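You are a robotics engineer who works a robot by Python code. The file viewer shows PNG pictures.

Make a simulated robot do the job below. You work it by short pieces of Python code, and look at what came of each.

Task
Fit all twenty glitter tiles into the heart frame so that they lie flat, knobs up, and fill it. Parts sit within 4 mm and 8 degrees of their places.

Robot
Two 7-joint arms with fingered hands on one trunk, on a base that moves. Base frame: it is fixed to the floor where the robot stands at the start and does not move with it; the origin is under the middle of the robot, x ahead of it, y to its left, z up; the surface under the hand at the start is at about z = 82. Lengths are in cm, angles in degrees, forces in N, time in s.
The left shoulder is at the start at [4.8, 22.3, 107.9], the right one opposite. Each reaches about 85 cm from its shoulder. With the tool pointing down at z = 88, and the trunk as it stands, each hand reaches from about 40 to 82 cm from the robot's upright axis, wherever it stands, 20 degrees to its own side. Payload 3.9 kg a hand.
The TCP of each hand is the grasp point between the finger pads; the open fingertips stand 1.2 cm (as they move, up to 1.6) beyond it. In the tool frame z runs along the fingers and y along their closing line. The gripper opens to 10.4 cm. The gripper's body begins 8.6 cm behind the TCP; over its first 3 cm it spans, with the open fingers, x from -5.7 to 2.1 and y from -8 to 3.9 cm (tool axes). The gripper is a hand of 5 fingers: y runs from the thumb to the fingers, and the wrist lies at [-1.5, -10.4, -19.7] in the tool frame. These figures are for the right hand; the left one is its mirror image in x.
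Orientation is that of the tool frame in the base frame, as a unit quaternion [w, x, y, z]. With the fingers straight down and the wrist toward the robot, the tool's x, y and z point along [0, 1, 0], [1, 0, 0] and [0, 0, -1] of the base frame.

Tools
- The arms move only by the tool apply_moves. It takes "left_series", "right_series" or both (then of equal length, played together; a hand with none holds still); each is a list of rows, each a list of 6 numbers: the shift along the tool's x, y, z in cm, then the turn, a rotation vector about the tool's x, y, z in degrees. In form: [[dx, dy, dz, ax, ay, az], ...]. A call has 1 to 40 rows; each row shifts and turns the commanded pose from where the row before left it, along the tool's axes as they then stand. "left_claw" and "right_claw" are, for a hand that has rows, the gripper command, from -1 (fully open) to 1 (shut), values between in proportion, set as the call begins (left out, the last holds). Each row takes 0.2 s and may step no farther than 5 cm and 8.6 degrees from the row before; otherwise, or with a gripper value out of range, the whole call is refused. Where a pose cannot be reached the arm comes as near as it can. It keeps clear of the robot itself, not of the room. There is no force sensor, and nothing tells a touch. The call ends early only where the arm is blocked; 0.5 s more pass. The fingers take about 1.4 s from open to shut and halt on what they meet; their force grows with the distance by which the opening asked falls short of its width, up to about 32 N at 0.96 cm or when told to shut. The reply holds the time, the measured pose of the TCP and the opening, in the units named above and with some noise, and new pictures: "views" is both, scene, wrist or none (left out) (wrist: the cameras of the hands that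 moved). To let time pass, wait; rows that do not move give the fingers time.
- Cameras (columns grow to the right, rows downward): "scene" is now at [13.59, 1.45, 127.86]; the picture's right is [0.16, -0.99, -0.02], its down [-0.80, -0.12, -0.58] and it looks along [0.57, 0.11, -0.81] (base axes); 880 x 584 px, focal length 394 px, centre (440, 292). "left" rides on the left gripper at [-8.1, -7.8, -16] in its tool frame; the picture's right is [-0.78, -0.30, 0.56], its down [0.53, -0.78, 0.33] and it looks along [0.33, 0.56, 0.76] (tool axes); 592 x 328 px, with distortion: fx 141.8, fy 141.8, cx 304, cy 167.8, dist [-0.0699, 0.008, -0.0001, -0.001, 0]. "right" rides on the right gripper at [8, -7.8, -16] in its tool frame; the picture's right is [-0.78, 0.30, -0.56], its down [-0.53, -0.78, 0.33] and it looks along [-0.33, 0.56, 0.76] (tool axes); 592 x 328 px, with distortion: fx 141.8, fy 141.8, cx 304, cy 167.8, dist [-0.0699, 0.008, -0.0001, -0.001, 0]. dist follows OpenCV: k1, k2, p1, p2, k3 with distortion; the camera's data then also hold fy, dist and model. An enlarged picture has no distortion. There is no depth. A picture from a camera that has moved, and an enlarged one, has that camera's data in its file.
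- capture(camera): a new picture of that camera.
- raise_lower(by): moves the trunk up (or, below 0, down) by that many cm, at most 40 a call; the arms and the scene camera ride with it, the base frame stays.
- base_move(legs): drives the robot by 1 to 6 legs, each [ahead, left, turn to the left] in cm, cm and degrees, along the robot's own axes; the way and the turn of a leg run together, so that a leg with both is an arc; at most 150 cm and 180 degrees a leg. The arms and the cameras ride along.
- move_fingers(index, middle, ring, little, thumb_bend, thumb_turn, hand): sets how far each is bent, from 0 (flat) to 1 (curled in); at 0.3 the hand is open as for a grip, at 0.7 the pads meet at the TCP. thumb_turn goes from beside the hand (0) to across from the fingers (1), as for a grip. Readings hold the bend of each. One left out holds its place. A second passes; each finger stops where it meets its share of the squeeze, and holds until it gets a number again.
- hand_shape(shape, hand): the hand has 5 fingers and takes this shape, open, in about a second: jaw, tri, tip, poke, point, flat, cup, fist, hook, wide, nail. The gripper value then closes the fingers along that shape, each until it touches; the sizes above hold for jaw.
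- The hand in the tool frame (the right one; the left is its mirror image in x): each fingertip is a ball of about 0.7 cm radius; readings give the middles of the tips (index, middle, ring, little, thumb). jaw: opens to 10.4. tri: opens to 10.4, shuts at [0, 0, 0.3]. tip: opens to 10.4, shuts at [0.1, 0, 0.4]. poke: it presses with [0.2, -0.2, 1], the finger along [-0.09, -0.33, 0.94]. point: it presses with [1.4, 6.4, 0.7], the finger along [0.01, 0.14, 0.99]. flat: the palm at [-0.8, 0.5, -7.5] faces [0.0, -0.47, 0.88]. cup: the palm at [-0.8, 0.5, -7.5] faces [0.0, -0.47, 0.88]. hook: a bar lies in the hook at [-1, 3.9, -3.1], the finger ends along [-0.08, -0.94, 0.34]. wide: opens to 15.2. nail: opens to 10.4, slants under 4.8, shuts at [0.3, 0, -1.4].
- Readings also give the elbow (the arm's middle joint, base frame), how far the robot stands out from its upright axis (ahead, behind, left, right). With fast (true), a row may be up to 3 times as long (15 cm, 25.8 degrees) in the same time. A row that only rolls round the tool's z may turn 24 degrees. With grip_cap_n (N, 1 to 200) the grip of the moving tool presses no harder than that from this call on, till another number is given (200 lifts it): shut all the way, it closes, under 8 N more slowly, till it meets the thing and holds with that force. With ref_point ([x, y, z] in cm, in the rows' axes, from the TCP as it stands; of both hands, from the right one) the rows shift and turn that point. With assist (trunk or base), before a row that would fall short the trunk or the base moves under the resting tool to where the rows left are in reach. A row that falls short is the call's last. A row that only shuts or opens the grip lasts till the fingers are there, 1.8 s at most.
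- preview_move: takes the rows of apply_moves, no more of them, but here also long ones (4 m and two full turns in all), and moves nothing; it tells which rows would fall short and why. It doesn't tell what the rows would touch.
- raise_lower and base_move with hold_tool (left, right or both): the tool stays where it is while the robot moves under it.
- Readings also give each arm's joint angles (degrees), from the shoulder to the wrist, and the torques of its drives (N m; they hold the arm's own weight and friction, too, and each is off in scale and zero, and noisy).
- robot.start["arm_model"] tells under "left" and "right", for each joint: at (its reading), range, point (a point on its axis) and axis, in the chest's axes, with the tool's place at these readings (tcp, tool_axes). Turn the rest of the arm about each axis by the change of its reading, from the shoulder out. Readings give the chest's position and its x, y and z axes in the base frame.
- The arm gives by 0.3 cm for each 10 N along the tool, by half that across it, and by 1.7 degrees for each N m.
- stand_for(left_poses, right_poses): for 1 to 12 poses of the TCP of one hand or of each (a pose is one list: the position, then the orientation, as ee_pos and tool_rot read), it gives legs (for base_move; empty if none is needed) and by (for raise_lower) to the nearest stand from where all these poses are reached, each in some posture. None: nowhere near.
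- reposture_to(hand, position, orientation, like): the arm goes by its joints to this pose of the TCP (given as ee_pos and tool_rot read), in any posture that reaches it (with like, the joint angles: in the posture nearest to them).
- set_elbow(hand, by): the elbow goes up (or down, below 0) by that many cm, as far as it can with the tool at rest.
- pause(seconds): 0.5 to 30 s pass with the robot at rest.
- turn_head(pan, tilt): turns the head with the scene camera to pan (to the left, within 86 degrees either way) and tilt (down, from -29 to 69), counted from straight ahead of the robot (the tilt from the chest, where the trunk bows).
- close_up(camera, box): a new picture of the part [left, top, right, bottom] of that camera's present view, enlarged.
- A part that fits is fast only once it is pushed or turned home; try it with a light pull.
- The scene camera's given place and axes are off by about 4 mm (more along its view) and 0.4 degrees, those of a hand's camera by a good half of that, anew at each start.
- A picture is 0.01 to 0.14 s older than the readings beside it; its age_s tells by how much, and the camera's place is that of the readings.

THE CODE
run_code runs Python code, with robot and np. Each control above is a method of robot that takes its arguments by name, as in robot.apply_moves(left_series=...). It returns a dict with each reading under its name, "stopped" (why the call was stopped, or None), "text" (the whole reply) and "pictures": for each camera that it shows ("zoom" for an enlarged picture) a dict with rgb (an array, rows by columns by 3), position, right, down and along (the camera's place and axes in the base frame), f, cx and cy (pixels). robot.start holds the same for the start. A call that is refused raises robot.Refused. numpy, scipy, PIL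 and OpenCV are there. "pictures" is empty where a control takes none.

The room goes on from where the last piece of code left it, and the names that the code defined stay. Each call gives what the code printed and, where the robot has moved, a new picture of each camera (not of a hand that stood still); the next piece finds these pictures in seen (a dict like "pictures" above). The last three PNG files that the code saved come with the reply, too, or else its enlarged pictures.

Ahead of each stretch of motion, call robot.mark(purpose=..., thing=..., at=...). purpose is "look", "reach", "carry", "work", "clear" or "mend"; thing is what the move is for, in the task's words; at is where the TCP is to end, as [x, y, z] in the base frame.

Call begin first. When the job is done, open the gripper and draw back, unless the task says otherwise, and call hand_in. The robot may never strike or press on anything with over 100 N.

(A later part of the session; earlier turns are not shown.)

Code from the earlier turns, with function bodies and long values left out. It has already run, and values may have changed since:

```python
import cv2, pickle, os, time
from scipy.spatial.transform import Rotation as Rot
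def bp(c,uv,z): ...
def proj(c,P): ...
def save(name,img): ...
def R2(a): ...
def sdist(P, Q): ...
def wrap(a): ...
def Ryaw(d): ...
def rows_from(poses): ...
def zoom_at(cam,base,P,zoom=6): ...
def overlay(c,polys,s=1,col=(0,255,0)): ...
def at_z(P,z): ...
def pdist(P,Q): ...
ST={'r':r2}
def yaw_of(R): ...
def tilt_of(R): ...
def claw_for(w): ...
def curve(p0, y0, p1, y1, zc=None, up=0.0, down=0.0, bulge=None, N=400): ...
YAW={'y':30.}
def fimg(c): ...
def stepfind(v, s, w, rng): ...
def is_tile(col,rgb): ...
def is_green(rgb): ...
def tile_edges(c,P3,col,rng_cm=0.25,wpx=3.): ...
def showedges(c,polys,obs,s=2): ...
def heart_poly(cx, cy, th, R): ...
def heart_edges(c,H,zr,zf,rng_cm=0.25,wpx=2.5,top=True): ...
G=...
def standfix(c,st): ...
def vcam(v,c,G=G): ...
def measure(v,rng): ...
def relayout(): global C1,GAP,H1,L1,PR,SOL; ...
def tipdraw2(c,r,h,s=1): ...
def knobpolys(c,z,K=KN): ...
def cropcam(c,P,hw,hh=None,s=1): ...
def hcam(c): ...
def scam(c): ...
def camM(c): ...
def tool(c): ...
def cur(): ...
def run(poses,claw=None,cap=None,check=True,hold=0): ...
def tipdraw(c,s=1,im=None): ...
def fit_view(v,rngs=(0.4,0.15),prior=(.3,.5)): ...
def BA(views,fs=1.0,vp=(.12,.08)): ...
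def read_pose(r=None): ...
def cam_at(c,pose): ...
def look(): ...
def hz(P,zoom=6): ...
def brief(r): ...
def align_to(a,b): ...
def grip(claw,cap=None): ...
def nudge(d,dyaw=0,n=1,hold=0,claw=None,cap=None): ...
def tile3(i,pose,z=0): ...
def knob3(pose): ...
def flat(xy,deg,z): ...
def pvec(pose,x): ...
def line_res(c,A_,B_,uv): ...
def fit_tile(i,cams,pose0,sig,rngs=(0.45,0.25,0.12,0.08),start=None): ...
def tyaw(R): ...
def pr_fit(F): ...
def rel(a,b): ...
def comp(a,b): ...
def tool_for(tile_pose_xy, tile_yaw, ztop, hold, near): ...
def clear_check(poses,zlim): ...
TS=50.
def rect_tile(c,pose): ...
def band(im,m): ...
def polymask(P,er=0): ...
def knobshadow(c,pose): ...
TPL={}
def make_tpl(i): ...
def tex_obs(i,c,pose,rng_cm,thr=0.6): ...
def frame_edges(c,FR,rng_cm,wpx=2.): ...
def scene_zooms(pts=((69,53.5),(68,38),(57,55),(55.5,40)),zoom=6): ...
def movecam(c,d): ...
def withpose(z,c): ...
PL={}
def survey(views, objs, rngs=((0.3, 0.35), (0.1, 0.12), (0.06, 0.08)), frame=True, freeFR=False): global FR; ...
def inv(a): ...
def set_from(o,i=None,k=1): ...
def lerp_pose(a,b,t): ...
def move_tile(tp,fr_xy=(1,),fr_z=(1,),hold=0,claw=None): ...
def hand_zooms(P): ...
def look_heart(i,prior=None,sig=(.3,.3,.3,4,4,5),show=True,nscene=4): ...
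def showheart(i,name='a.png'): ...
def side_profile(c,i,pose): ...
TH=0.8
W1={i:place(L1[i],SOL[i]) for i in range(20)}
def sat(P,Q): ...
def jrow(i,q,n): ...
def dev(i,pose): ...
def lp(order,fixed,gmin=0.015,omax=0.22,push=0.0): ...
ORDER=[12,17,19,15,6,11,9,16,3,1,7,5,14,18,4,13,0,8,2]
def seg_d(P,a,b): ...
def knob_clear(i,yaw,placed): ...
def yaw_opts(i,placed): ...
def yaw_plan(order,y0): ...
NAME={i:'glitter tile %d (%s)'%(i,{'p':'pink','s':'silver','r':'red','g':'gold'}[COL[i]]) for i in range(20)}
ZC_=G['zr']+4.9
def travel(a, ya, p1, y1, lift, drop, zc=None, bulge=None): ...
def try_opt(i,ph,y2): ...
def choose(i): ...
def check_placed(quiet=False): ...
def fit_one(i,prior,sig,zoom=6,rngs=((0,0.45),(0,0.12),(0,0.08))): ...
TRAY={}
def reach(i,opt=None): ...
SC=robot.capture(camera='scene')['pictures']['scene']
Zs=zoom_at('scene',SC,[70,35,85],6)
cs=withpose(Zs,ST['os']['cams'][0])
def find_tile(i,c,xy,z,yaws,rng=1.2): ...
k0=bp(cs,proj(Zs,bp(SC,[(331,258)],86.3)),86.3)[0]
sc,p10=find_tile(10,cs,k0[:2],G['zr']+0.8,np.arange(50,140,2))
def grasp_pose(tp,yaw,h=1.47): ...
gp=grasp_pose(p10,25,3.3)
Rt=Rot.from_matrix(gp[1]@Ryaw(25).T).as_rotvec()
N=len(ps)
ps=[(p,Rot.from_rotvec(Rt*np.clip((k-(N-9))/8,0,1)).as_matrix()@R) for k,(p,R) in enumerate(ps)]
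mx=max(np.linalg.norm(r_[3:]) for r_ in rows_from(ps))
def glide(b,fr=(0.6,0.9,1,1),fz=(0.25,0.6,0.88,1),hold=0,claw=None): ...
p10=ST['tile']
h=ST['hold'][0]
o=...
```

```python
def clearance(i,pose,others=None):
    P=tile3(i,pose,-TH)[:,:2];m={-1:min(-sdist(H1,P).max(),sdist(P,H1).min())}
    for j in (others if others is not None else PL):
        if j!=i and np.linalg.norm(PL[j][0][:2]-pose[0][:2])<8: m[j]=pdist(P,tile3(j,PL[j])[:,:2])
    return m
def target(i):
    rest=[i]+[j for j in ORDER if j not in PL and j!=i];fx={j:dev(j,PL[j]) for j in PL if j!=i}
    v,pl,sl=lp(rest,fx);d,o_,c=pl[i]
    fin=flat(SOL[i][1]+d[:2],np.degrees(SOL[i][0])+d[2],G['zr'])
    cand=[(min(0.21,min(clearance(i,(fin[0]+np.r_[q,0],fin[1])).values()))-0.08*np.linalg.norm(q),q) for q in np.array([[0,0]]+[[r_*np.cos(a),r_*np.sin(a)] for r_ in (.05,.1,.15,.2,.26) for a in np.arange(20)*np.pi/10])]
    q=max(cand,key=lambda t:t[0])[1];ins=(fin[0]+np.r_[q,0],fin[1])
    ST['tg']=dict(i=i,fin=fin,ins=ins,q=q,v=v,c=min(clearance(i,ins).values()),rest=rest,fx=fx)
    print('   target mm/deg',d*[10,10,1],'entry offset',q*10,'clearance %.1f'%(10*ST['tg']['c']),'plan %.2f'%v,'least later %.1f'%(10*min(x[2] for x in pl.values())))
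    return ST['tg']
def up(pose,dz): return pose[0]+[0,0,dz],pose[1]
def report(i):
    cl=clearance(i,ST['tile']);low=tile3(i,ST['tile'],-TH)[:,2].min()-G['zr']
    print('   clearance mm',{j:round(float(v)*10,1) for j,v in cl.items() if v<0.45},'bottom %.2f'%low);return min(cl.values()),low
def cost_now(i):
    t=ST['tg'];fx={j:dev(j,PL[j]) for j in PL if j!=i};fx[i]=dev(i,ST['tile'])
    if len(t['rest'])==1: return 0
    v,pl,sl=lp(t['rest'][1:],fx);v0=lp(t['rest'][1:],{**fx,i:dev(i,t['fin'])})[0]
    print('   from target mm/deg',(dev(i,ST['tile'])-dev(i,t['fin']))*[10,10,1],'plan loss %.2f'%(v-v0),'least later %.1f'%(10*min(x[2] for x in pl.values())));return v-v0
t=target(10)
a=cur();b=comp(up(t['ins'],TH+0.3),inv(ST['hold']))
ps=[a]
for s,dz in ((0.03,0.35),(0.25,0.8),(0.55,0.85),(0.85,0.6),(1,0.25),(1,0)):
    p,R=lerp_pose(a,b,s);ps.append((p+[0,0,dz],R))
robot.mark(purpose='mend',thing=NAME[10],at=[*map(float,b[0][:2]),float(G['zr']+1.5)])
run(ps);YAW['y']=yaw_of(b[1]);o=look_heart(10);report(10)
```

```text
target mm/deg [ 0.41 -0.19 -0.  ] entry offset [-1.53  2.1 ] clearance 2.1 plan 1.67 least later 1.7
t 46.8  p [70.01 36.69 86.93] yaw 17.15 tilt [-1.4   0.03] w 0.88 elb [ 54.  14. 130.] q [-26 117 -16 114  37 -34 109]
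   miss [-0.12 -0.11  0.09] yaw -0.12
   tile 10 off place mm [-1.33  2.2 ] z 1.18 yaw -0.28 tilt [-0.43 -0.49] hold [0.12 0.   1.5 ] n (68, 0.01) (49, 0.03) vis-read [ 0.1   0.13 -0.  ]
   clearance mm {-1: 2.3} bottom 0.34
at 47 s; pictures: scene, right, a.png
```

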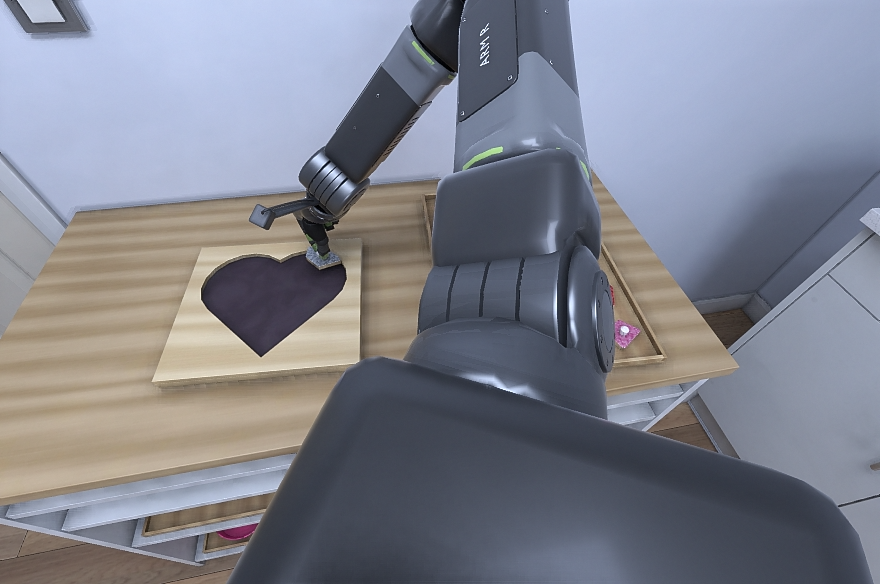

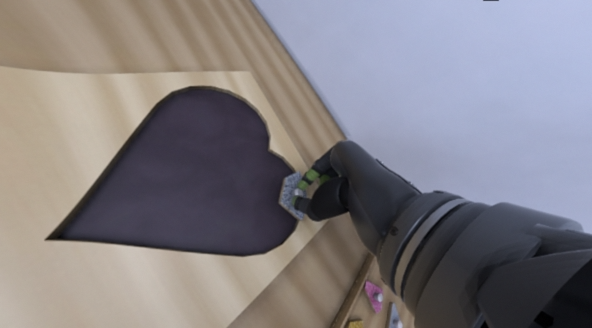

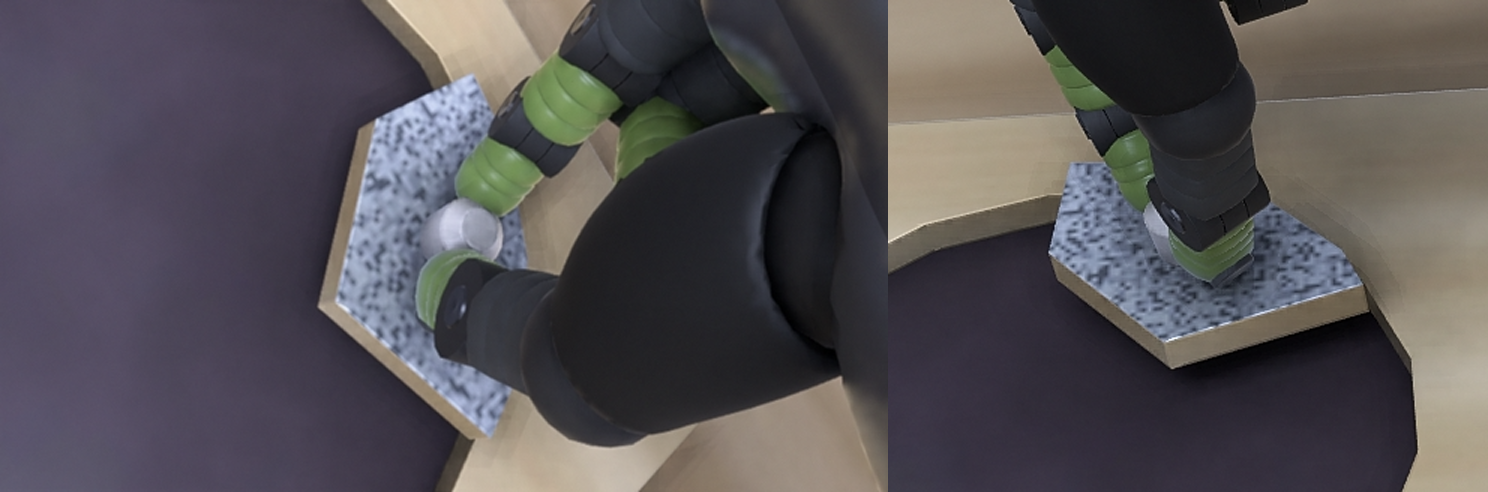

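```python
def tile_path(tps,claw=None,hold=0):
    hi=inv(ST['hold']);return run([cur()]+[comp(tp,hi) for tp in tps],claw,check=False,hold=hold)
def insert(i,push=0.03,zend=0.02):
    t=ST['tg'];q=t['q'];n=np.linalg.norm(q);fin=(t['fin'][0]-np.r_[q/n*push if n>0.06 else [0,0],0],t['fin'][1]);ins=t['ins']
    z0=ST['tile'][0][2]-G['zr'];tps=[]
    if z0>TH+0.2: tps.append(up(ins,TH+0.5*(z0-TH)+0.05))
    tps+=[up(ins,0.7),up(ins,0.35),up(lerp_pose(ins,fin,0.6),0.16),up(fin,0.09),up(fin,zend)]
    tile_path(tps);look_heart(i);report(i);return cost_now(i)
insert(10)
```

```text
t 48.0  p [70.25 36.53 85.7 ] yaw 17.57 tilt [-1.58 -0.41] w 0.88 elb [ 54.  14. 129.] q [-29 115 -14 113  36 -34 108]
   miss [-0.06 -0.04 -0.07] yaw 0.29
   tile 10 off place mm [0.8 0.1] z 0.05 yaw 0.05 tilt [ 0.09 -0.83] hold [0.13 0.01 1.52] n (67, 0.02) (49, 0.03) vis-read [0.08 0.08 0.12]
   clearance mm {-1: -0.2} bottom -0.79
   from target mm/deg [0.39 0.29 0.05] plan loss 0.01 least later 1.7
at 48 s; pictures: scene, right, a.png
```

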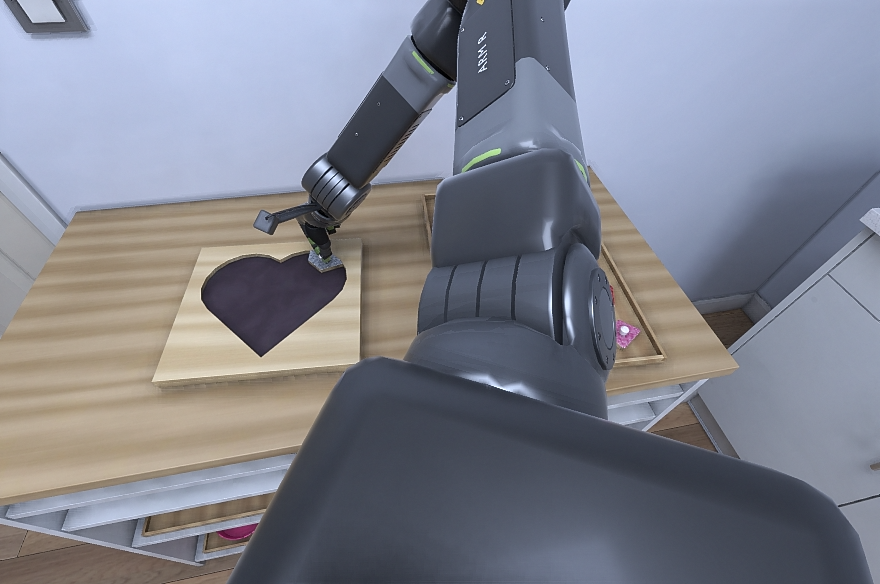

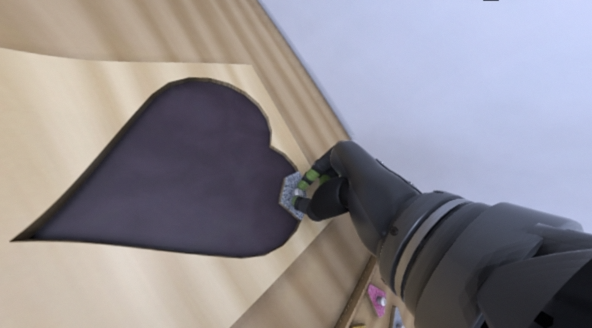

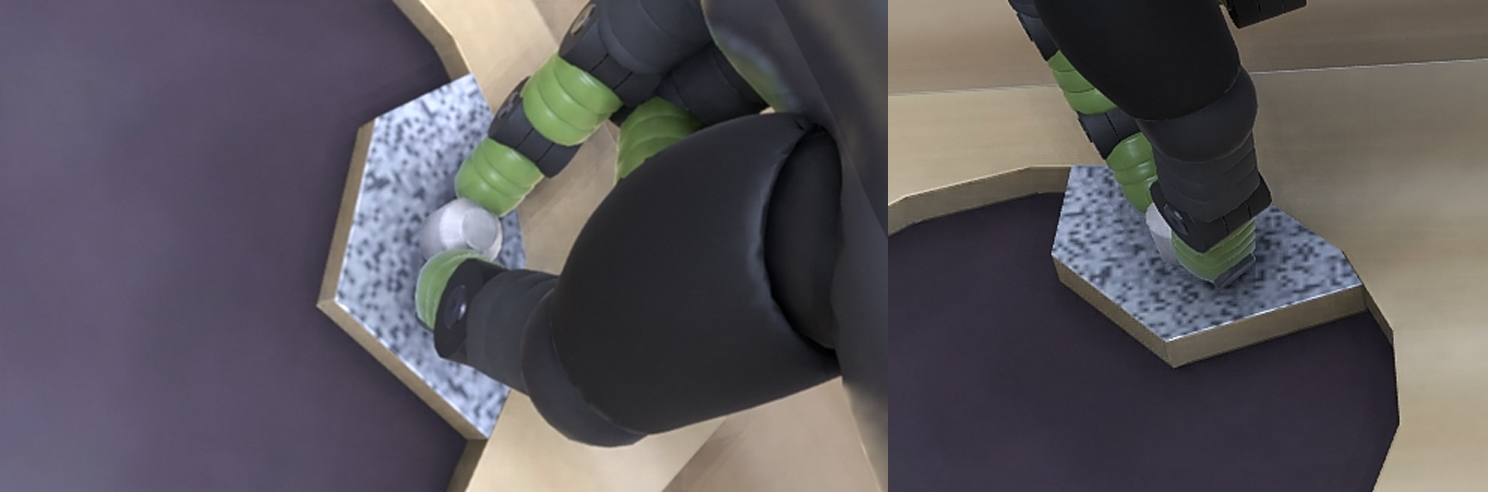

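```python
def release(i,w=2.6,show=True,mid=True):
    robot.mark(purpose='clear',thing=NAME[i],at=[*map(float,cur()[0]+[0,0,2.3])])
    seat=flat(ST['tile'][0][:2],tyaw(ST['tile'][1]),G['zr'])
    grip(claw_for(w));off=np.zeros(3)
    if mid:
        look_heart(i,prior=seat,sig=(.2,.2,.1,2,2,4),show=False);seat=ST['tile']
        off=cur()[1]@np.array([0,np.clip(ST['hold'][0][1]-0.03,-.2,.2),0])
    p,R=cur()
    run([(p,R)]+[(p+off+[0,0,d],R) for d in (0.15,0.5,1.1,1.8,2.3)],check=False)
    look_heart(i,prior=seat,sig=(.2,.2,.1,2,2,4),show=show)
    p,R=ST['tile'];ok=abs(p[2]-G['zr'])<0.08 and np.abs(tilt_of(R)).max()<1.2 and ST['o']['st'].get((1,i),(0,))[0]+ST['o']['st'].get((0,i),(0,))[0]>20
    if ok: PL[i]=flat(p[:2],tyaw(R),G['zr'])
    else: print('   NOT SEATED')
    return ok
release(10)
```

```text
t 49.8  p [70.28 36.4  85.75] yaw 17.57 tilt [-1.58 -0.41] w 2.81 elb [ 54.  14. 129.] q [-29 115 -14 113  36 -34 108]
   tips [-0.01, 2.01, 0.3] [-0.03, -2.12, 0.33]
   tile 10 off place mm [0.69 0.04] z 0.00 yaw -0.17 tilt [ 0.04 -0.05] hold [0.21 0.   1.48] n (54, 0.02) (57, 0.04) vis-read [ 0.06  0.13 -0.02]
t 51.3  p [70.26 36.29 88.2 ] yaw 17.57 tilt [-1.6  -0.25] w 2.44 elb [ 53.  14. 131.] q [-24 119 -18 115  38 -32 108]
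   miss [-0.05 -0.23  0.17] yaw 0.02
   tile 10 off place mm [1.26 0.08] z -0.06 yaw -0.14 tilt [-0.02 -0.08] hold [0.26 0.19 3.9 ] n (81, 0.01) (70, 0.02) vis-read [ 0.06  0.14 -0.11]
at 51 s; pictures: scene, right, a.png
```

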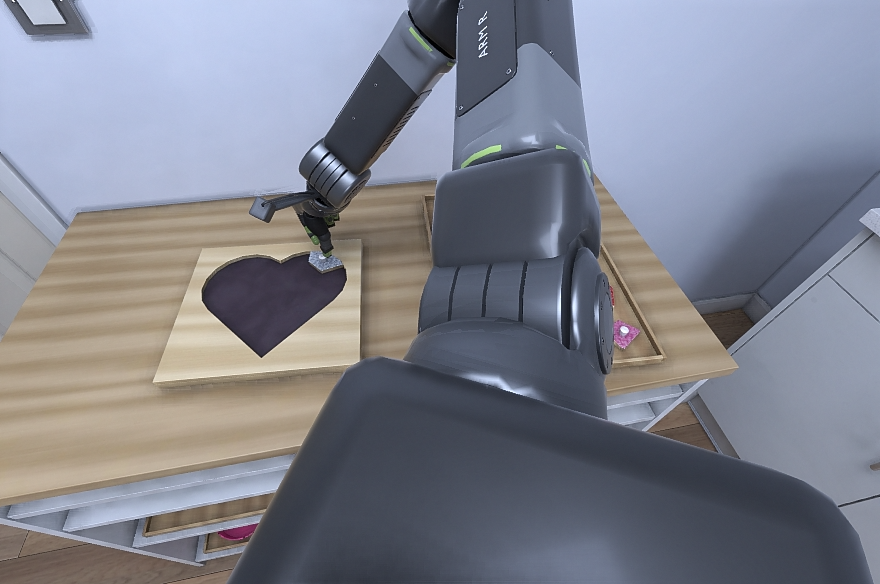

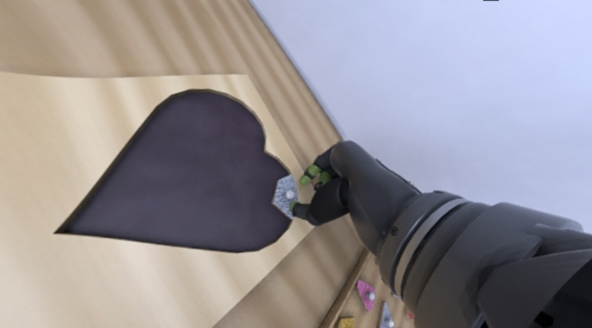

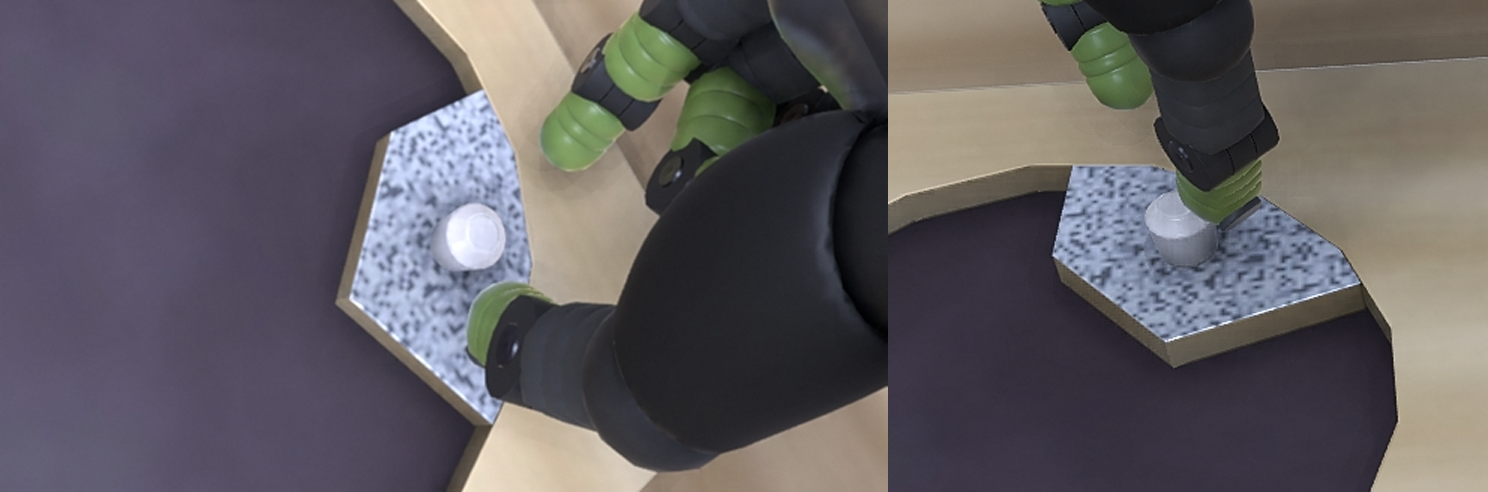

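```python
PL[10]=flat(SOL[10][1]+[0.07,0.0],np.degrees(SOL[10][0])-0.15,G['zr'])
def travel(a,ya,p1,y1,lift=0,drop=0,zc=None,bulge=None):
    zc=zc or ZC_;p0,R0=a;p1=np.array(p1,float);y0=ya+wrap(yaw_of(R0)-ya)
    P,Y=curve(np.r_[p0[:2],zc],y0,np.r_[p1[:2],zc],y1,bulge=bulge)
    ds=np.maximum(np.linalg.norm(np.diff(P,axis=0),axis=1)/4.6,np.abs(np.diff(Y))/8.3);S=np.r_[0,np.cumsum(ds)]
    for n in range(2,60):
        k=np.arange(n);w=np.minimum(1,np.minimum(0.15+0.35*k,0.1+0.3*k[::-1]))
        if w.sum()>=S[-1]:break
    low=zc-p0[2]>1.7;pre=[0,0,0] if low else [0]
    t=np.r_[pre,np.cumsum(w)/w.sum(),1,1]*S[-1];N=len(t)
    z=np.full(N,zc);f=np.array([0,0.1,0.45,0.85] if low else [0,0.55,0.9]);z[:len(f)]=p0[2]+(zc-p0[2])*f;z[-4:]=p1[2]+(zc-p1[2])*np.array([0.92,0.6,0.2,0])
    dR=Rot.from_matrix(Ryaw(y0).T@R0).as_rotvec()
    return [(np.array([np.interp(t[k],S,P[:,0]),np.interp(t[k],S,P[:,1]),z[k]]),Ryaw(np.interp(t[k],S,Y))@Rot.from_rotvec(dR*(1-np.clip((k-2)/(N-5),0,1))).as_matrix()) for k in range(N)]
def reach(i,opt=None):
    ph,y2=opt or choose(i);ST['ph'],ST['y2']=ph,y2
    robot.mark(purpose='reach',thing=NAME[i],at=[*map(float,C1[i]),float(G['zt']+1.5)])
    run(travel(cur(),YAW['y'],[*C1[i],G['zt']+3.2],ph));YAW['y']=ph
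    tp,st=fit_one(i,flat(C1[i],0,G['zt']),[.2,.2,.08,.3,.3,1]);TRAY[i]=tp
    print('   in tray: off',10*(tp[0]-np.r_[C1[i],G['zt']]),'mm, yaw %.1f'%tyaw(tp[1]),st)
    if st[0]<14: raise RuntimeError('tile not found')
def pick(i):
    tp=flat(TRAY[i][0][:2],tyaw(TRAY[i][1]),TRAY[i][0][2])
    glide(grasp_pose(tp,ST['ph'],1.48))
    t2,st=fit_one(i,tp,[.2,.2,.1,.3,.3,1]);h=rel(cur(),t2)[0];print('   knob in the open pinch',h,st)
    if abs(h[0]-0.04)>0.17 or not 1.38<h[2]<1.6 or abs(h[1])>0.3:
        glide(grasp_pose(flat(t2[0][:2],0,t2[0][2]),ST['ph'],1.49),(1,),(1,))
        t2,st=fit_one(i,t2,[.2,.2,.1,.3,.3,1]);h=rel(cur(),t2)[0];print('   knob in the open pinch',h,st)
    grip(1,8)
    t3,st=fit_one(i,t2,[.2,.2,.05,3,3,6]);ST['hold']=rel(cur(),t3);ST['tile']=t3
    print('   held',ST['hold'][0],'turned %.1f'%tyaw(t3[1]),'tilt',tilt_of(t3[1]),st)
    if st[0]<12 or not 0.7<ST['r']['right_grip_width']<1.3 or np.abs(tilt_of(t3[1])).max()>5: raise RuntimeError('poor grip')
def carry(i):
    t=target(i);ins=t['ins']
    tp,ty=tool_for(ins[0][:2],tyaw(ins[1]),G['zr']+TH+0.5,ST['hold'],ST['y2'])
    robot.mark(purpose='carry',thing=NAME[i],at=[*map(float,SOL[i][1]),float(G['zr']+1.45)])
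    run(travel(cur(),YAW['y'],tp,ty));YAW['y']=ty
    look_held(i);return report(i)
def look_held(i,show=True):
    pe=comp(read_pose(),ST['hold']);t3,st=fit_one(i,pe,[.15,.15,.03,4,4,5])
    if st[0]<10: raise RuntimeError('held tile not seen')
    return look_heart(i,prior=t3,sig=(.3,.3,.15,3,3,3),show=show)
reach(12);check_placed();pick(12);carry(12)
```

```text
tile 12 pick/place yaw, margin, knob clearance [145.   163.82  28.23   1.86]
t 56.6  p [52.44 14.85 86.39] yaw 144.92 tilt [0.15 0.21] w 2.44 elb [ 47.   4. 132.] q [ 21 118 -80 106 -26  57  34]
   miss [-0.04 -0.03 -0.14] yaw -0.08
   in tray: off [-1.87  0.5   0.41] mm, yaw -0.0 (107, 0.02)
   placed (mm,mm,deg): {10: (0.8, 0.0, -0.2)}
t 57.7  p [52.49 15.07 84.89] yaw 144.92 tilt [ 0.06 -0.36] w 2.44 elb [ 47.   4. 130.] q [ 20 116 -80 105 -26  56  34]
   miss [0.15 0.12 0.04] yaw -0.08
   knob in the open pinch [0.17 0.02 1.61] (98, 0.02)
t 58.3  p [52.2  14.98 84.85] yaw 144.92 tilt [-0.46 -0.11] w 2.44 elb [ 47.   4. 130.] q [ 20 115 -80 104 -26  56  34]
   miss [-0.23  0.03  0.08] yaw -0.08
   knob in the open pinch [-0.04 -0.04  1.47] (90, 0.02)
t 59.8  p [52.21 15.01 84.85] yaw 144.92 tilt [-0.46 -0.11] w 0.69 elb [ 47.   4. 130.] q [ 20 115 -80 104 -26  56  34]
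   tips [0.12, 0.88, 0.36] [0.0, -1.4, 0.3]
   held [-0.07 -0.13  1.42] turned 2.4 tilt [-0.64  0.34] (76, 0.04)
Traceback (most recent call last):
  File "code59", line 43, in <module>
    reach(12);check_placed();pick(12);carry(12)
                             ~~~~^^^^
  File "code59", line 32, in pick
    if st[0]<12 or not 0.7<ST['r']['right_grip_width']<1.3 or np.abs(tilt_of(t3[1])).max()>5: raise RuntimeError('poor grip')
                                                                                              ^^^^^^^^^^^^^^^^^^^^^^^^^^^^^^^
RuntimeError: poor grip
at 60 s; pictures: scene, right, 353_zoom.png, 356_zoom.png, 359_zoom.png
```

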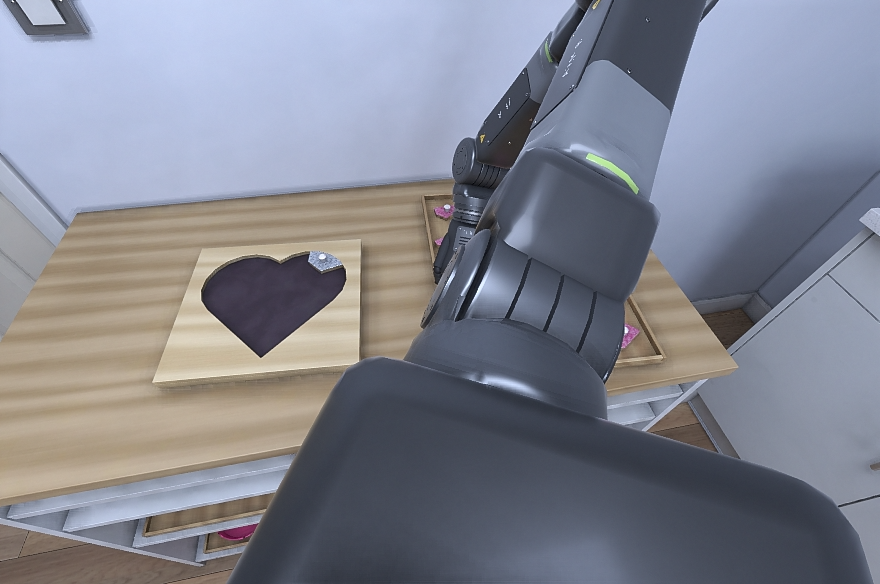

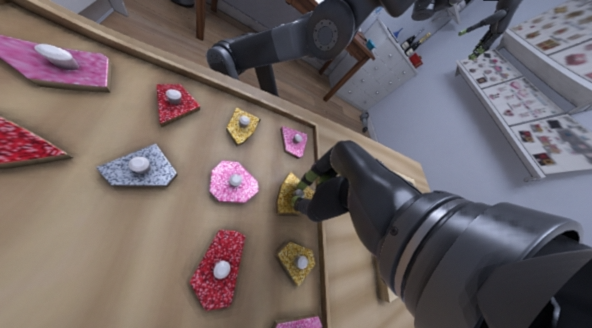

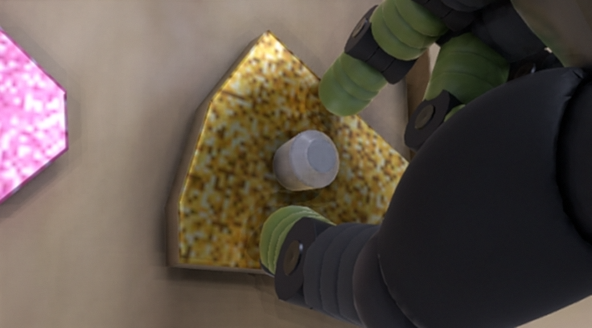

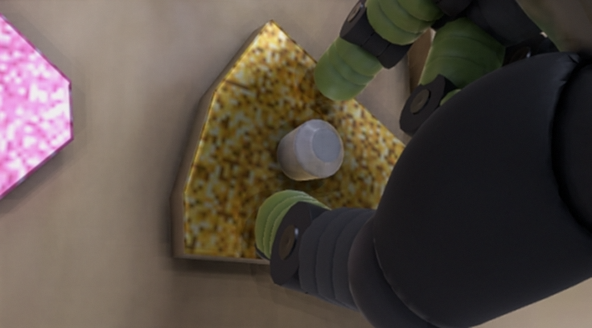

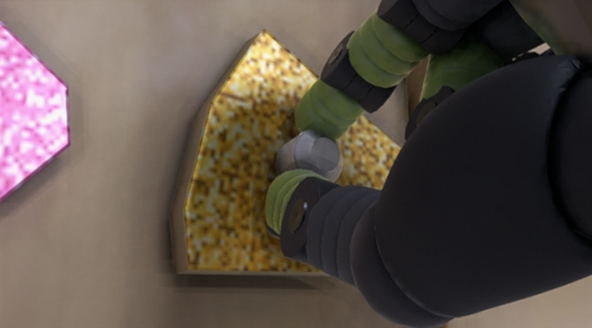

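```python
def pick(i):
    tp=flat(TRAY[i][0][:2],tyaw(TRAY[i][1]),TRAY[i][0][2])
    glide(grasp_pose(tp,ST['ph'],1.46))
    t2,st=fit_one(i,tp,[.2,.2,.1,.3,.3,1]);h=rel(cur(),t2)[0];print('   knob in the open pinch',h,st)
    if abs(h[0]-0.05)>0.19 or not 1.37<h[2]<1.6 or abs(h[1])>0.3:
        glide(grasp_pose(flat(t2[0][:2],0,t2[0][2]),ST['ph'],1.49),(1,),(1,))
        t2,st=fit_one(i,t2,[.2,.2,.1,.3,.3,1]);h=rel(cur(),t2)[0];print('   knob in the open pinch',h,st)
    grip(1,8)
    t3,st=fit_one(i,t2,[.2,.2,.05,3,3,6]);ST['hold']=rel(cur(),t3);ST['tile']=t3
    print('   held',ST['hold'][0],'turned %.1f'%tyaw(t3[1]),'tilt',tilt_of(t3[1]),st)
    if st[0]<12 or not 0.5<ST['r']['right_grip_width']<1.4 or np.abs(tilt_of(t3[1])).max()>5: raise RuntimeError('poor grip')
carry(12)
```

```text
target mm/deg [-0.15 -0.43 -0.  ] entry offset [0.  2.6] clearance 1.6 plan 1.64 least later 1.7
t 63.6  p [64.9  36.   86.98] yaw 161.45 tilt [0.25 0.04] w 0.69 elb [ 54.  13. 109.] q [ 30  70 -29  78 -73 101  70]
   miss [-0.1  -0.35  0.01] yaw 0.14
   tile 12 off place mm [1.33 1.13] z 1.33 yaw -3.13 tilt [-3.06 -1.12] hold [-0.08 -0.11  1.43] n (88, 0.02) (73, 0.02) vis-read [0.26 0.23 0.03]
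   clearance mm {-1: -0.2, 10: -0.5} bottom 0.33
at 64 s; pictures: scene, right, a.png
```

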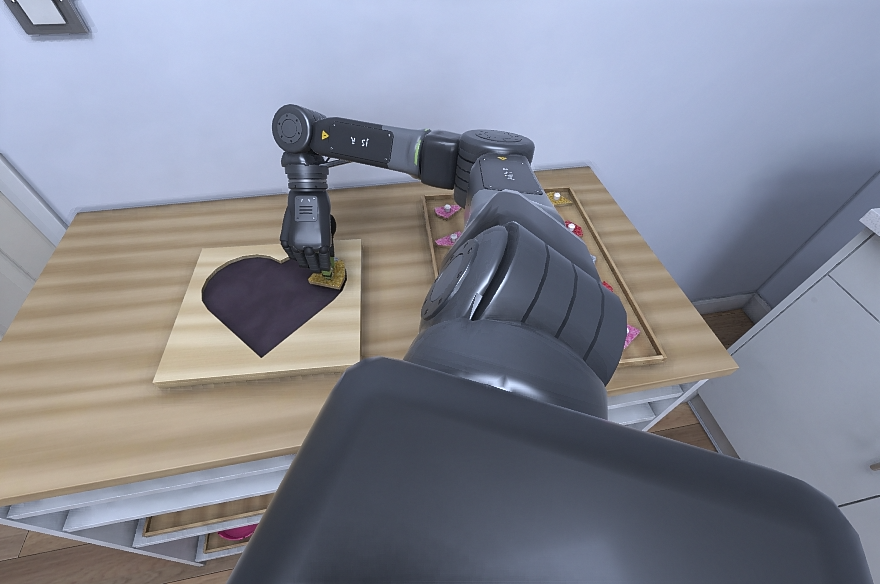

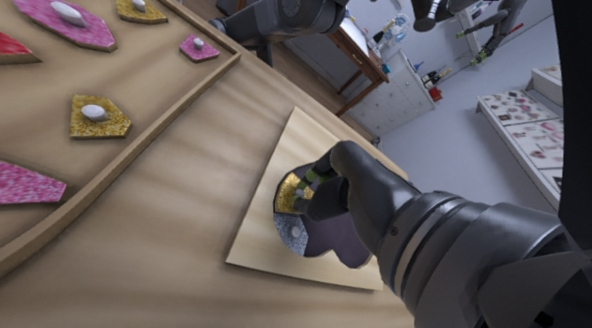

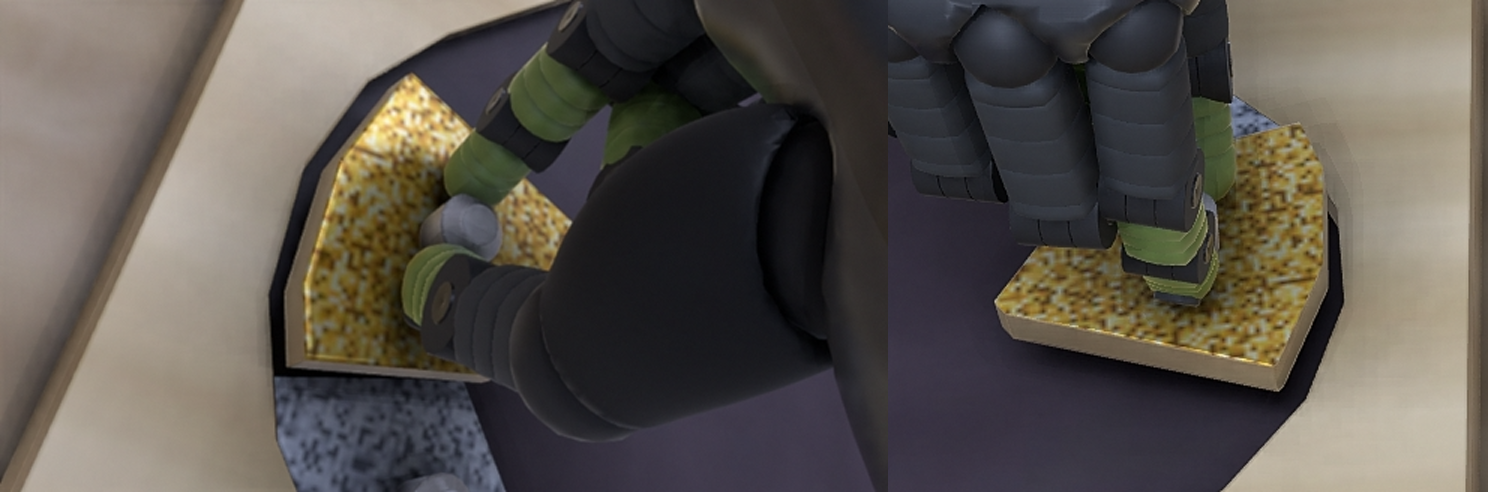

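```python
def line_up(i,need=0.11,tries=3,show=False):
    t=ST['tg'];need=min(need,t['c']-0.035)
    for k in range(tries+1):
        c=min(clearance(i,ST['tile']).values());low=tile3(i,ST['tile'],-TH)[:,2].min()-G['zr']
        if c>=need and np.abs(tilt_of(ST['tile'][1])).max()<2 and low>0.02: return True
        if k==tries: return False
        z0=ST['tile'][0][2]-G['zr'];z1=TH+(0.22 if k==0 else 0.16)
        tile_path([up(t['ins'],max(z1,0.6*z0+0.4*z1)),up(t['ins'],z1)] if z0-z1>0.15 else [up(t['ins'],z1)])
        look_held(i,show=show);report(i)
if line_up(12): insert(12)
else: showheart(12)
```

```text
t 64.4  p [64.94 36.44 86.62] yaw 164.47 tilt [-2.72 -0.77] w 0.69 elb [ 54.  14. 108.] q [ 34  66 -31  74 -75 106  68]
   miss [-0.15  0.09 -0.08] yaw -0.01
   tile 12 off place mm [-0.24  3.43] z 1.00 yaw -0.06 tilt [-0.11 -0.4 ] hold [-0.08 -0.11  1.43] n (96, 0.02) (72, 0.03) vis-read [0.13 0.04 0.06]
   clearance mm {-1: 2.7, 10: 1.5} bottom 0.18
t 66.1  p [64.85 36.04 85.78] yaw 164.63 tilt [-2.88 -1.33] w 0.69 elb [ 54.  15. 107.] q [ 33  66 -31  73 -75 106  67]
   miss [-0.24 -0.03  0.08] yaw 0.09
   tile 12 off place mm [-0.72 -0.36] z 0.08 yaw -0.12 tilt [ 0.04 -0.65] hold [-0.11 -0.12  1.41] n (93, 0.02) (72, 0.02) vis-read [ 0.16  0.04 -0.03]
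   clearance mm {-1: -0.4, 10: 2.4} bottom -0.75
   from target mm/deg [-0.57  0.08 -0.12] plan loss 0.03 least later 1.6
at 66 s; pictures: scene, right, a.png
```

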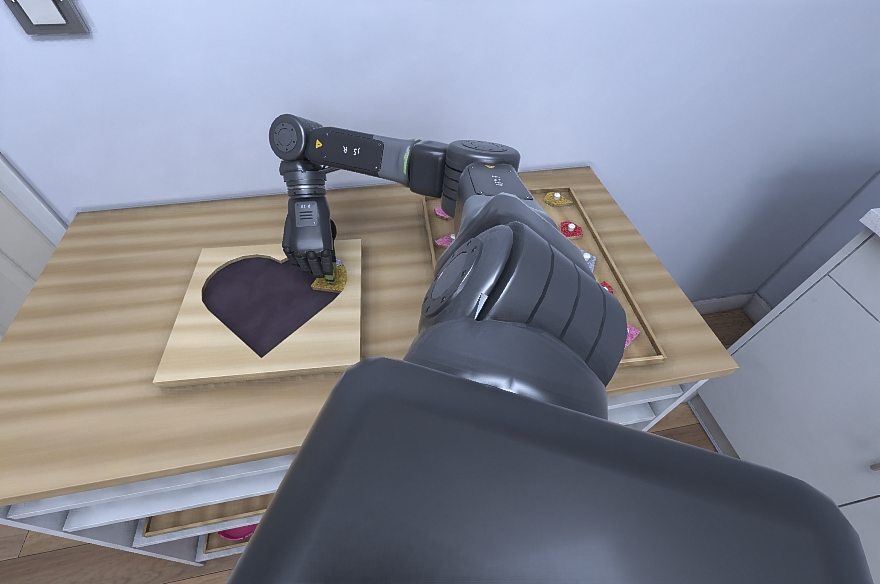

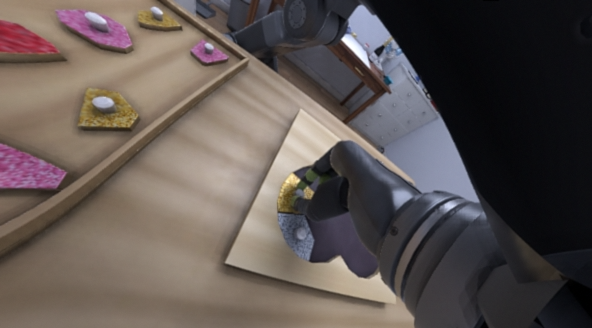

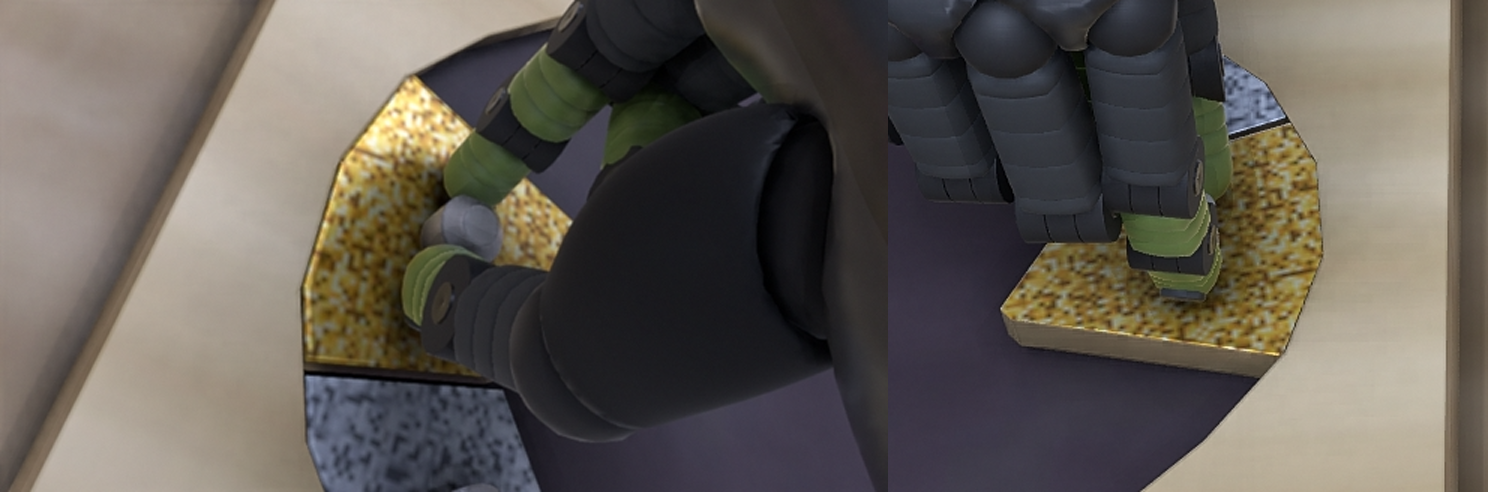

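```python
def release(i,w=2.6,show=False):
    robot.mark(purpose='clear',thing=NAME[i],at=[*map(float,cur()[0]+[0,0,2.3])])
    seat=flat(ST['tile'][0][:2],tyaw(ST['tile'][1]),G['zr']);hy=ST['hold'][0][1]
    grip(claw_for(w))
    p,R=cur();off=R@np.array([0,np.clip(hy,-.15,.15),0])
    run([(p,R)]+[(p+off+[0,0,d],R) for d in (0.15,0.55,1.2,1.9,2.4)],check=False)
    look_heart(i,prior=seat,sig=(.2,.2,.03,2,2,4),show=show)
    p,R=ST['tile'];ok=abs(p[2]-G['zr'])<0.1 and np.abs(tilt_of(R)).max()<1.2 and ST['o']['st'].get((1,i),(0,))[0]+ST['o']['st'].get((0,i),(0,))[0]>20
    if not ok: showheart(i);raise RuntimeError('not seated')
    PL[i]=flat(p[:2],tyaw(R),G['zr'])
def fetch(i):
    reach(i);check_placed();pick(i);carry(i)
release(12);fetch(17)
```

```text
t 67.8  p [64.88 36.01 85.79] yaw 164.63 tilt [-2.88 -1.33] w 2.74 elb [ 54.  15. 107.] q [ 33  66 -31  73 -75 106  67]
   tips [0.06, 2.09, 0.45] [-0.01, -2.34, 0.24]
t 69.3  p [65.03 35.97 88.2 ] yaw 164.63 tilt [-2.88 -1.33] w 2.56 elb [ 55.  14. 109.] q [ 36  68 -32  74 -73 107  69]
   miss [ 0.03 -0.01  0.02] yaw 0.00
   tile 12 off place mm [-0.69 -0.26] z -0.00 yaw -0.20 tilt [ 0.01 -0.02] hold [-0.19 -0.06  3.94] n (113, 0.01) (102, 0.02) vis-read [ 0.14  0.08 -0.01]
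tile 17 pick/place yaw, margin, knob clearance [115.    68.31  33.77   1.83]
t 73.0  p [41.6   7.99 86.77] yaw 115.07 tilt [-0.06 -0.25] w 2.52 elb [ 37.  -0. 135.] q [  38  132 -115  117  -11   45   24]
   miss [-0.16 -0.32  0.24] yaw 0.07
   in tray: off [-1.17  0.13  0.86] mm, yaw -0.0 (40, 0.02)
   placed (mm,mm,deg): {10: (0.8, 0.0, -0.2), 12: (-0.6, -0.3, -0.2)}
t 74.1  p [41.91  8.44 84.85] yaw 115.07 tilt [0.15 0.39] w 2.52 elb [ 39.  -0. 133.] q [  40  129 -118  116  -10   43   23]
   miss [ 0.22  0.13 -0.02] yaw 0.07
   knob in the open pinch [0.21 0.02 1.36] (36, 0.02)
t 74.7  p [41.68  8.27 84.8 ] yaw 115.18 tilt [-0.22 -0.05] w 2.52 elb [ 38.  -1. 133.] q [  39  129 -117  116  -10   43   24]
   miss [-0.08 -0.1  -0.18] yaw 0.18
   knob in the open pinch [0.03 0.03 1.45] (36, 0.03)
t 76.3  p [41.7   8.27 84.82] yaw 115.18 tilt [-0.2  -0.16] w 0.91 elb [ 38.  -1. 133.] q [  39  129 -117  116  -10   43   24]
   tips [0.11, 1.13, 0.35] [0.05, -1.22, 0.33]
   held [0.02 0.07 1.47] turned 4.2 tilt [-0.38  0.34] (31, 0.02)
   target mm/deg [ 0.11  0.51 -0.  ] entry offset [-2.1   1.53] clearance 1.4 plan 1.61 least later 1.6
t 81.1  p [71.64 41.65 87.12] yaw 64.46 tilt [ 0.26 -0.41] w 0.85 elb [ 55.  17. 130.] q [-37 121 -10  98  12   7  97]
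   miss [-0.04 -0.11  0.1 ] yaw 0.13
   tile 17 off place mm [-1.9   2.09] z 1.29 yaw -0.19 tilt [0.15 0.6 ] hold [0.02 0.03 1.48] n (40, 0.02) (31, 0.02) vis-read [ 0.07  0.16 -0.11]
   clearance mm {-1: 1.3, 10: 1.9} bottom 0.45
at 81 s; pictures: scene, right, a.png
```

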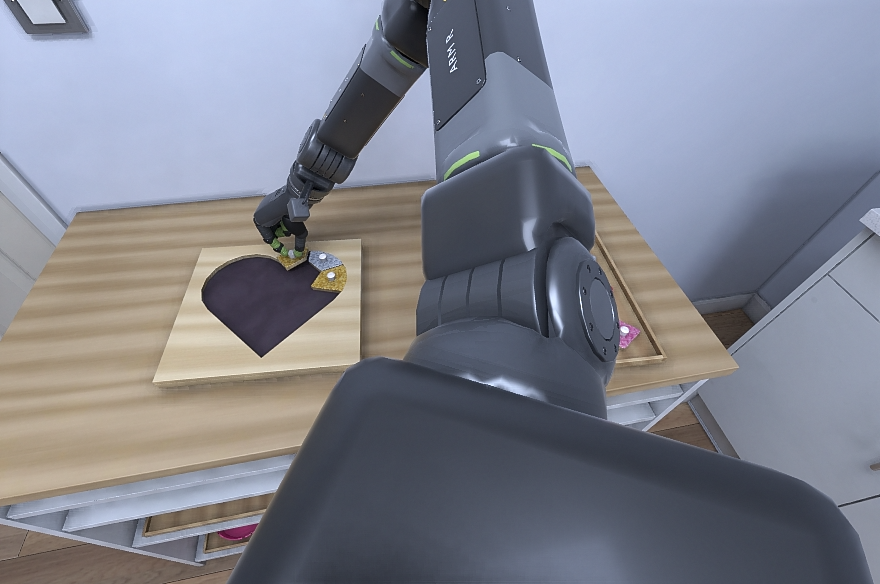

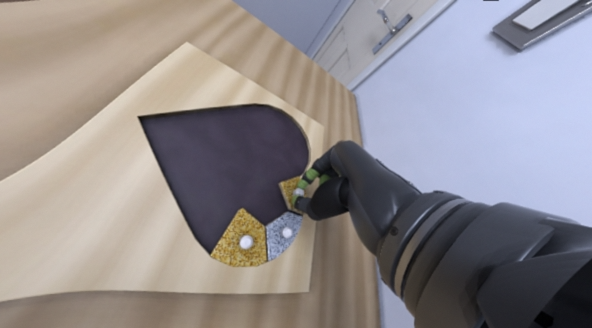

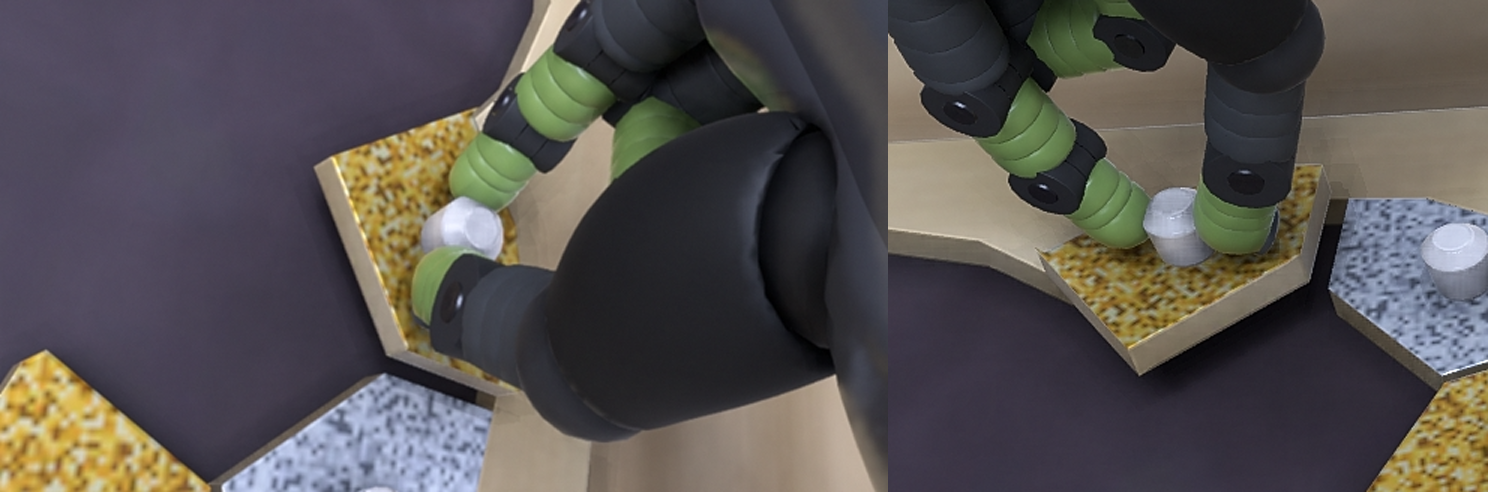

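```python
CMD={'p':(np.zeros(3),np.eye(3))};CL_=[]
def run(poses,claw=None,cap=None,check=True,hold=0):
    rows=rows_from(poses)+[[0]*6]*hold
    if check:
        pv=robot.preview_move(right_series=rows)
        if 'every row is in reach' not in pv['text']:
            print(pv['text']);raise RuntimeError('not in reach')
    kw={}
    if claw is not None: kw['right_claw']=float(claw)
    if cap is not None: kw['grip_cap_n']=cap
    r=robot.apply_moves(right_series=rows,**kw);ST['r']=r;look()
    CMD['p']=comp(CMD['p'],rel(poses[0],poses[-1]));CL_.append((CMD['p'],cur(),r['chest position'],len(rows),poses[-1][0]-poses[0][0]))
    p,R=cur()
    print('t',r['t'],r['stopped'] or '','p',p,'yaw %.1f'%yaw_of(R),'miss',p-poses[-1][0],'w',r['right_grip_width'],'elb z %.0f'%r['right_elbow'][2],'q',np.round(r['right_joint angles']).astype(int))
    if r['stopped']: raise RuntimeError(r['stopped'])
    return r
if line_up(17): insert(17)
else: showheart(17)
```

```text
t 82.8  p [71.76 41.46 85.76] yaw 64.6 miss [-0.17 -0.16  0.02] w 0.87 elb z 129 q [-40 118  -8  96  12   6  96]
   tile 17 off place mm [-0.37  0.38] z 0.03 yaw -1.69 tilt [-0.19 -0.96] hold [0.05 0.02 1.47] n (36, 0.01) (31, 0.02) vis-read [ 0.13  0.16 -0.01]
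   clearance mm {-1: -0.2, 10: 0.5} bottom -0.81
   from target mm/deg [-0.47 -0.13 -1.69] plan loss 0.17 least later 1.6
at 83 s; pictures: scene, right, a.png
```

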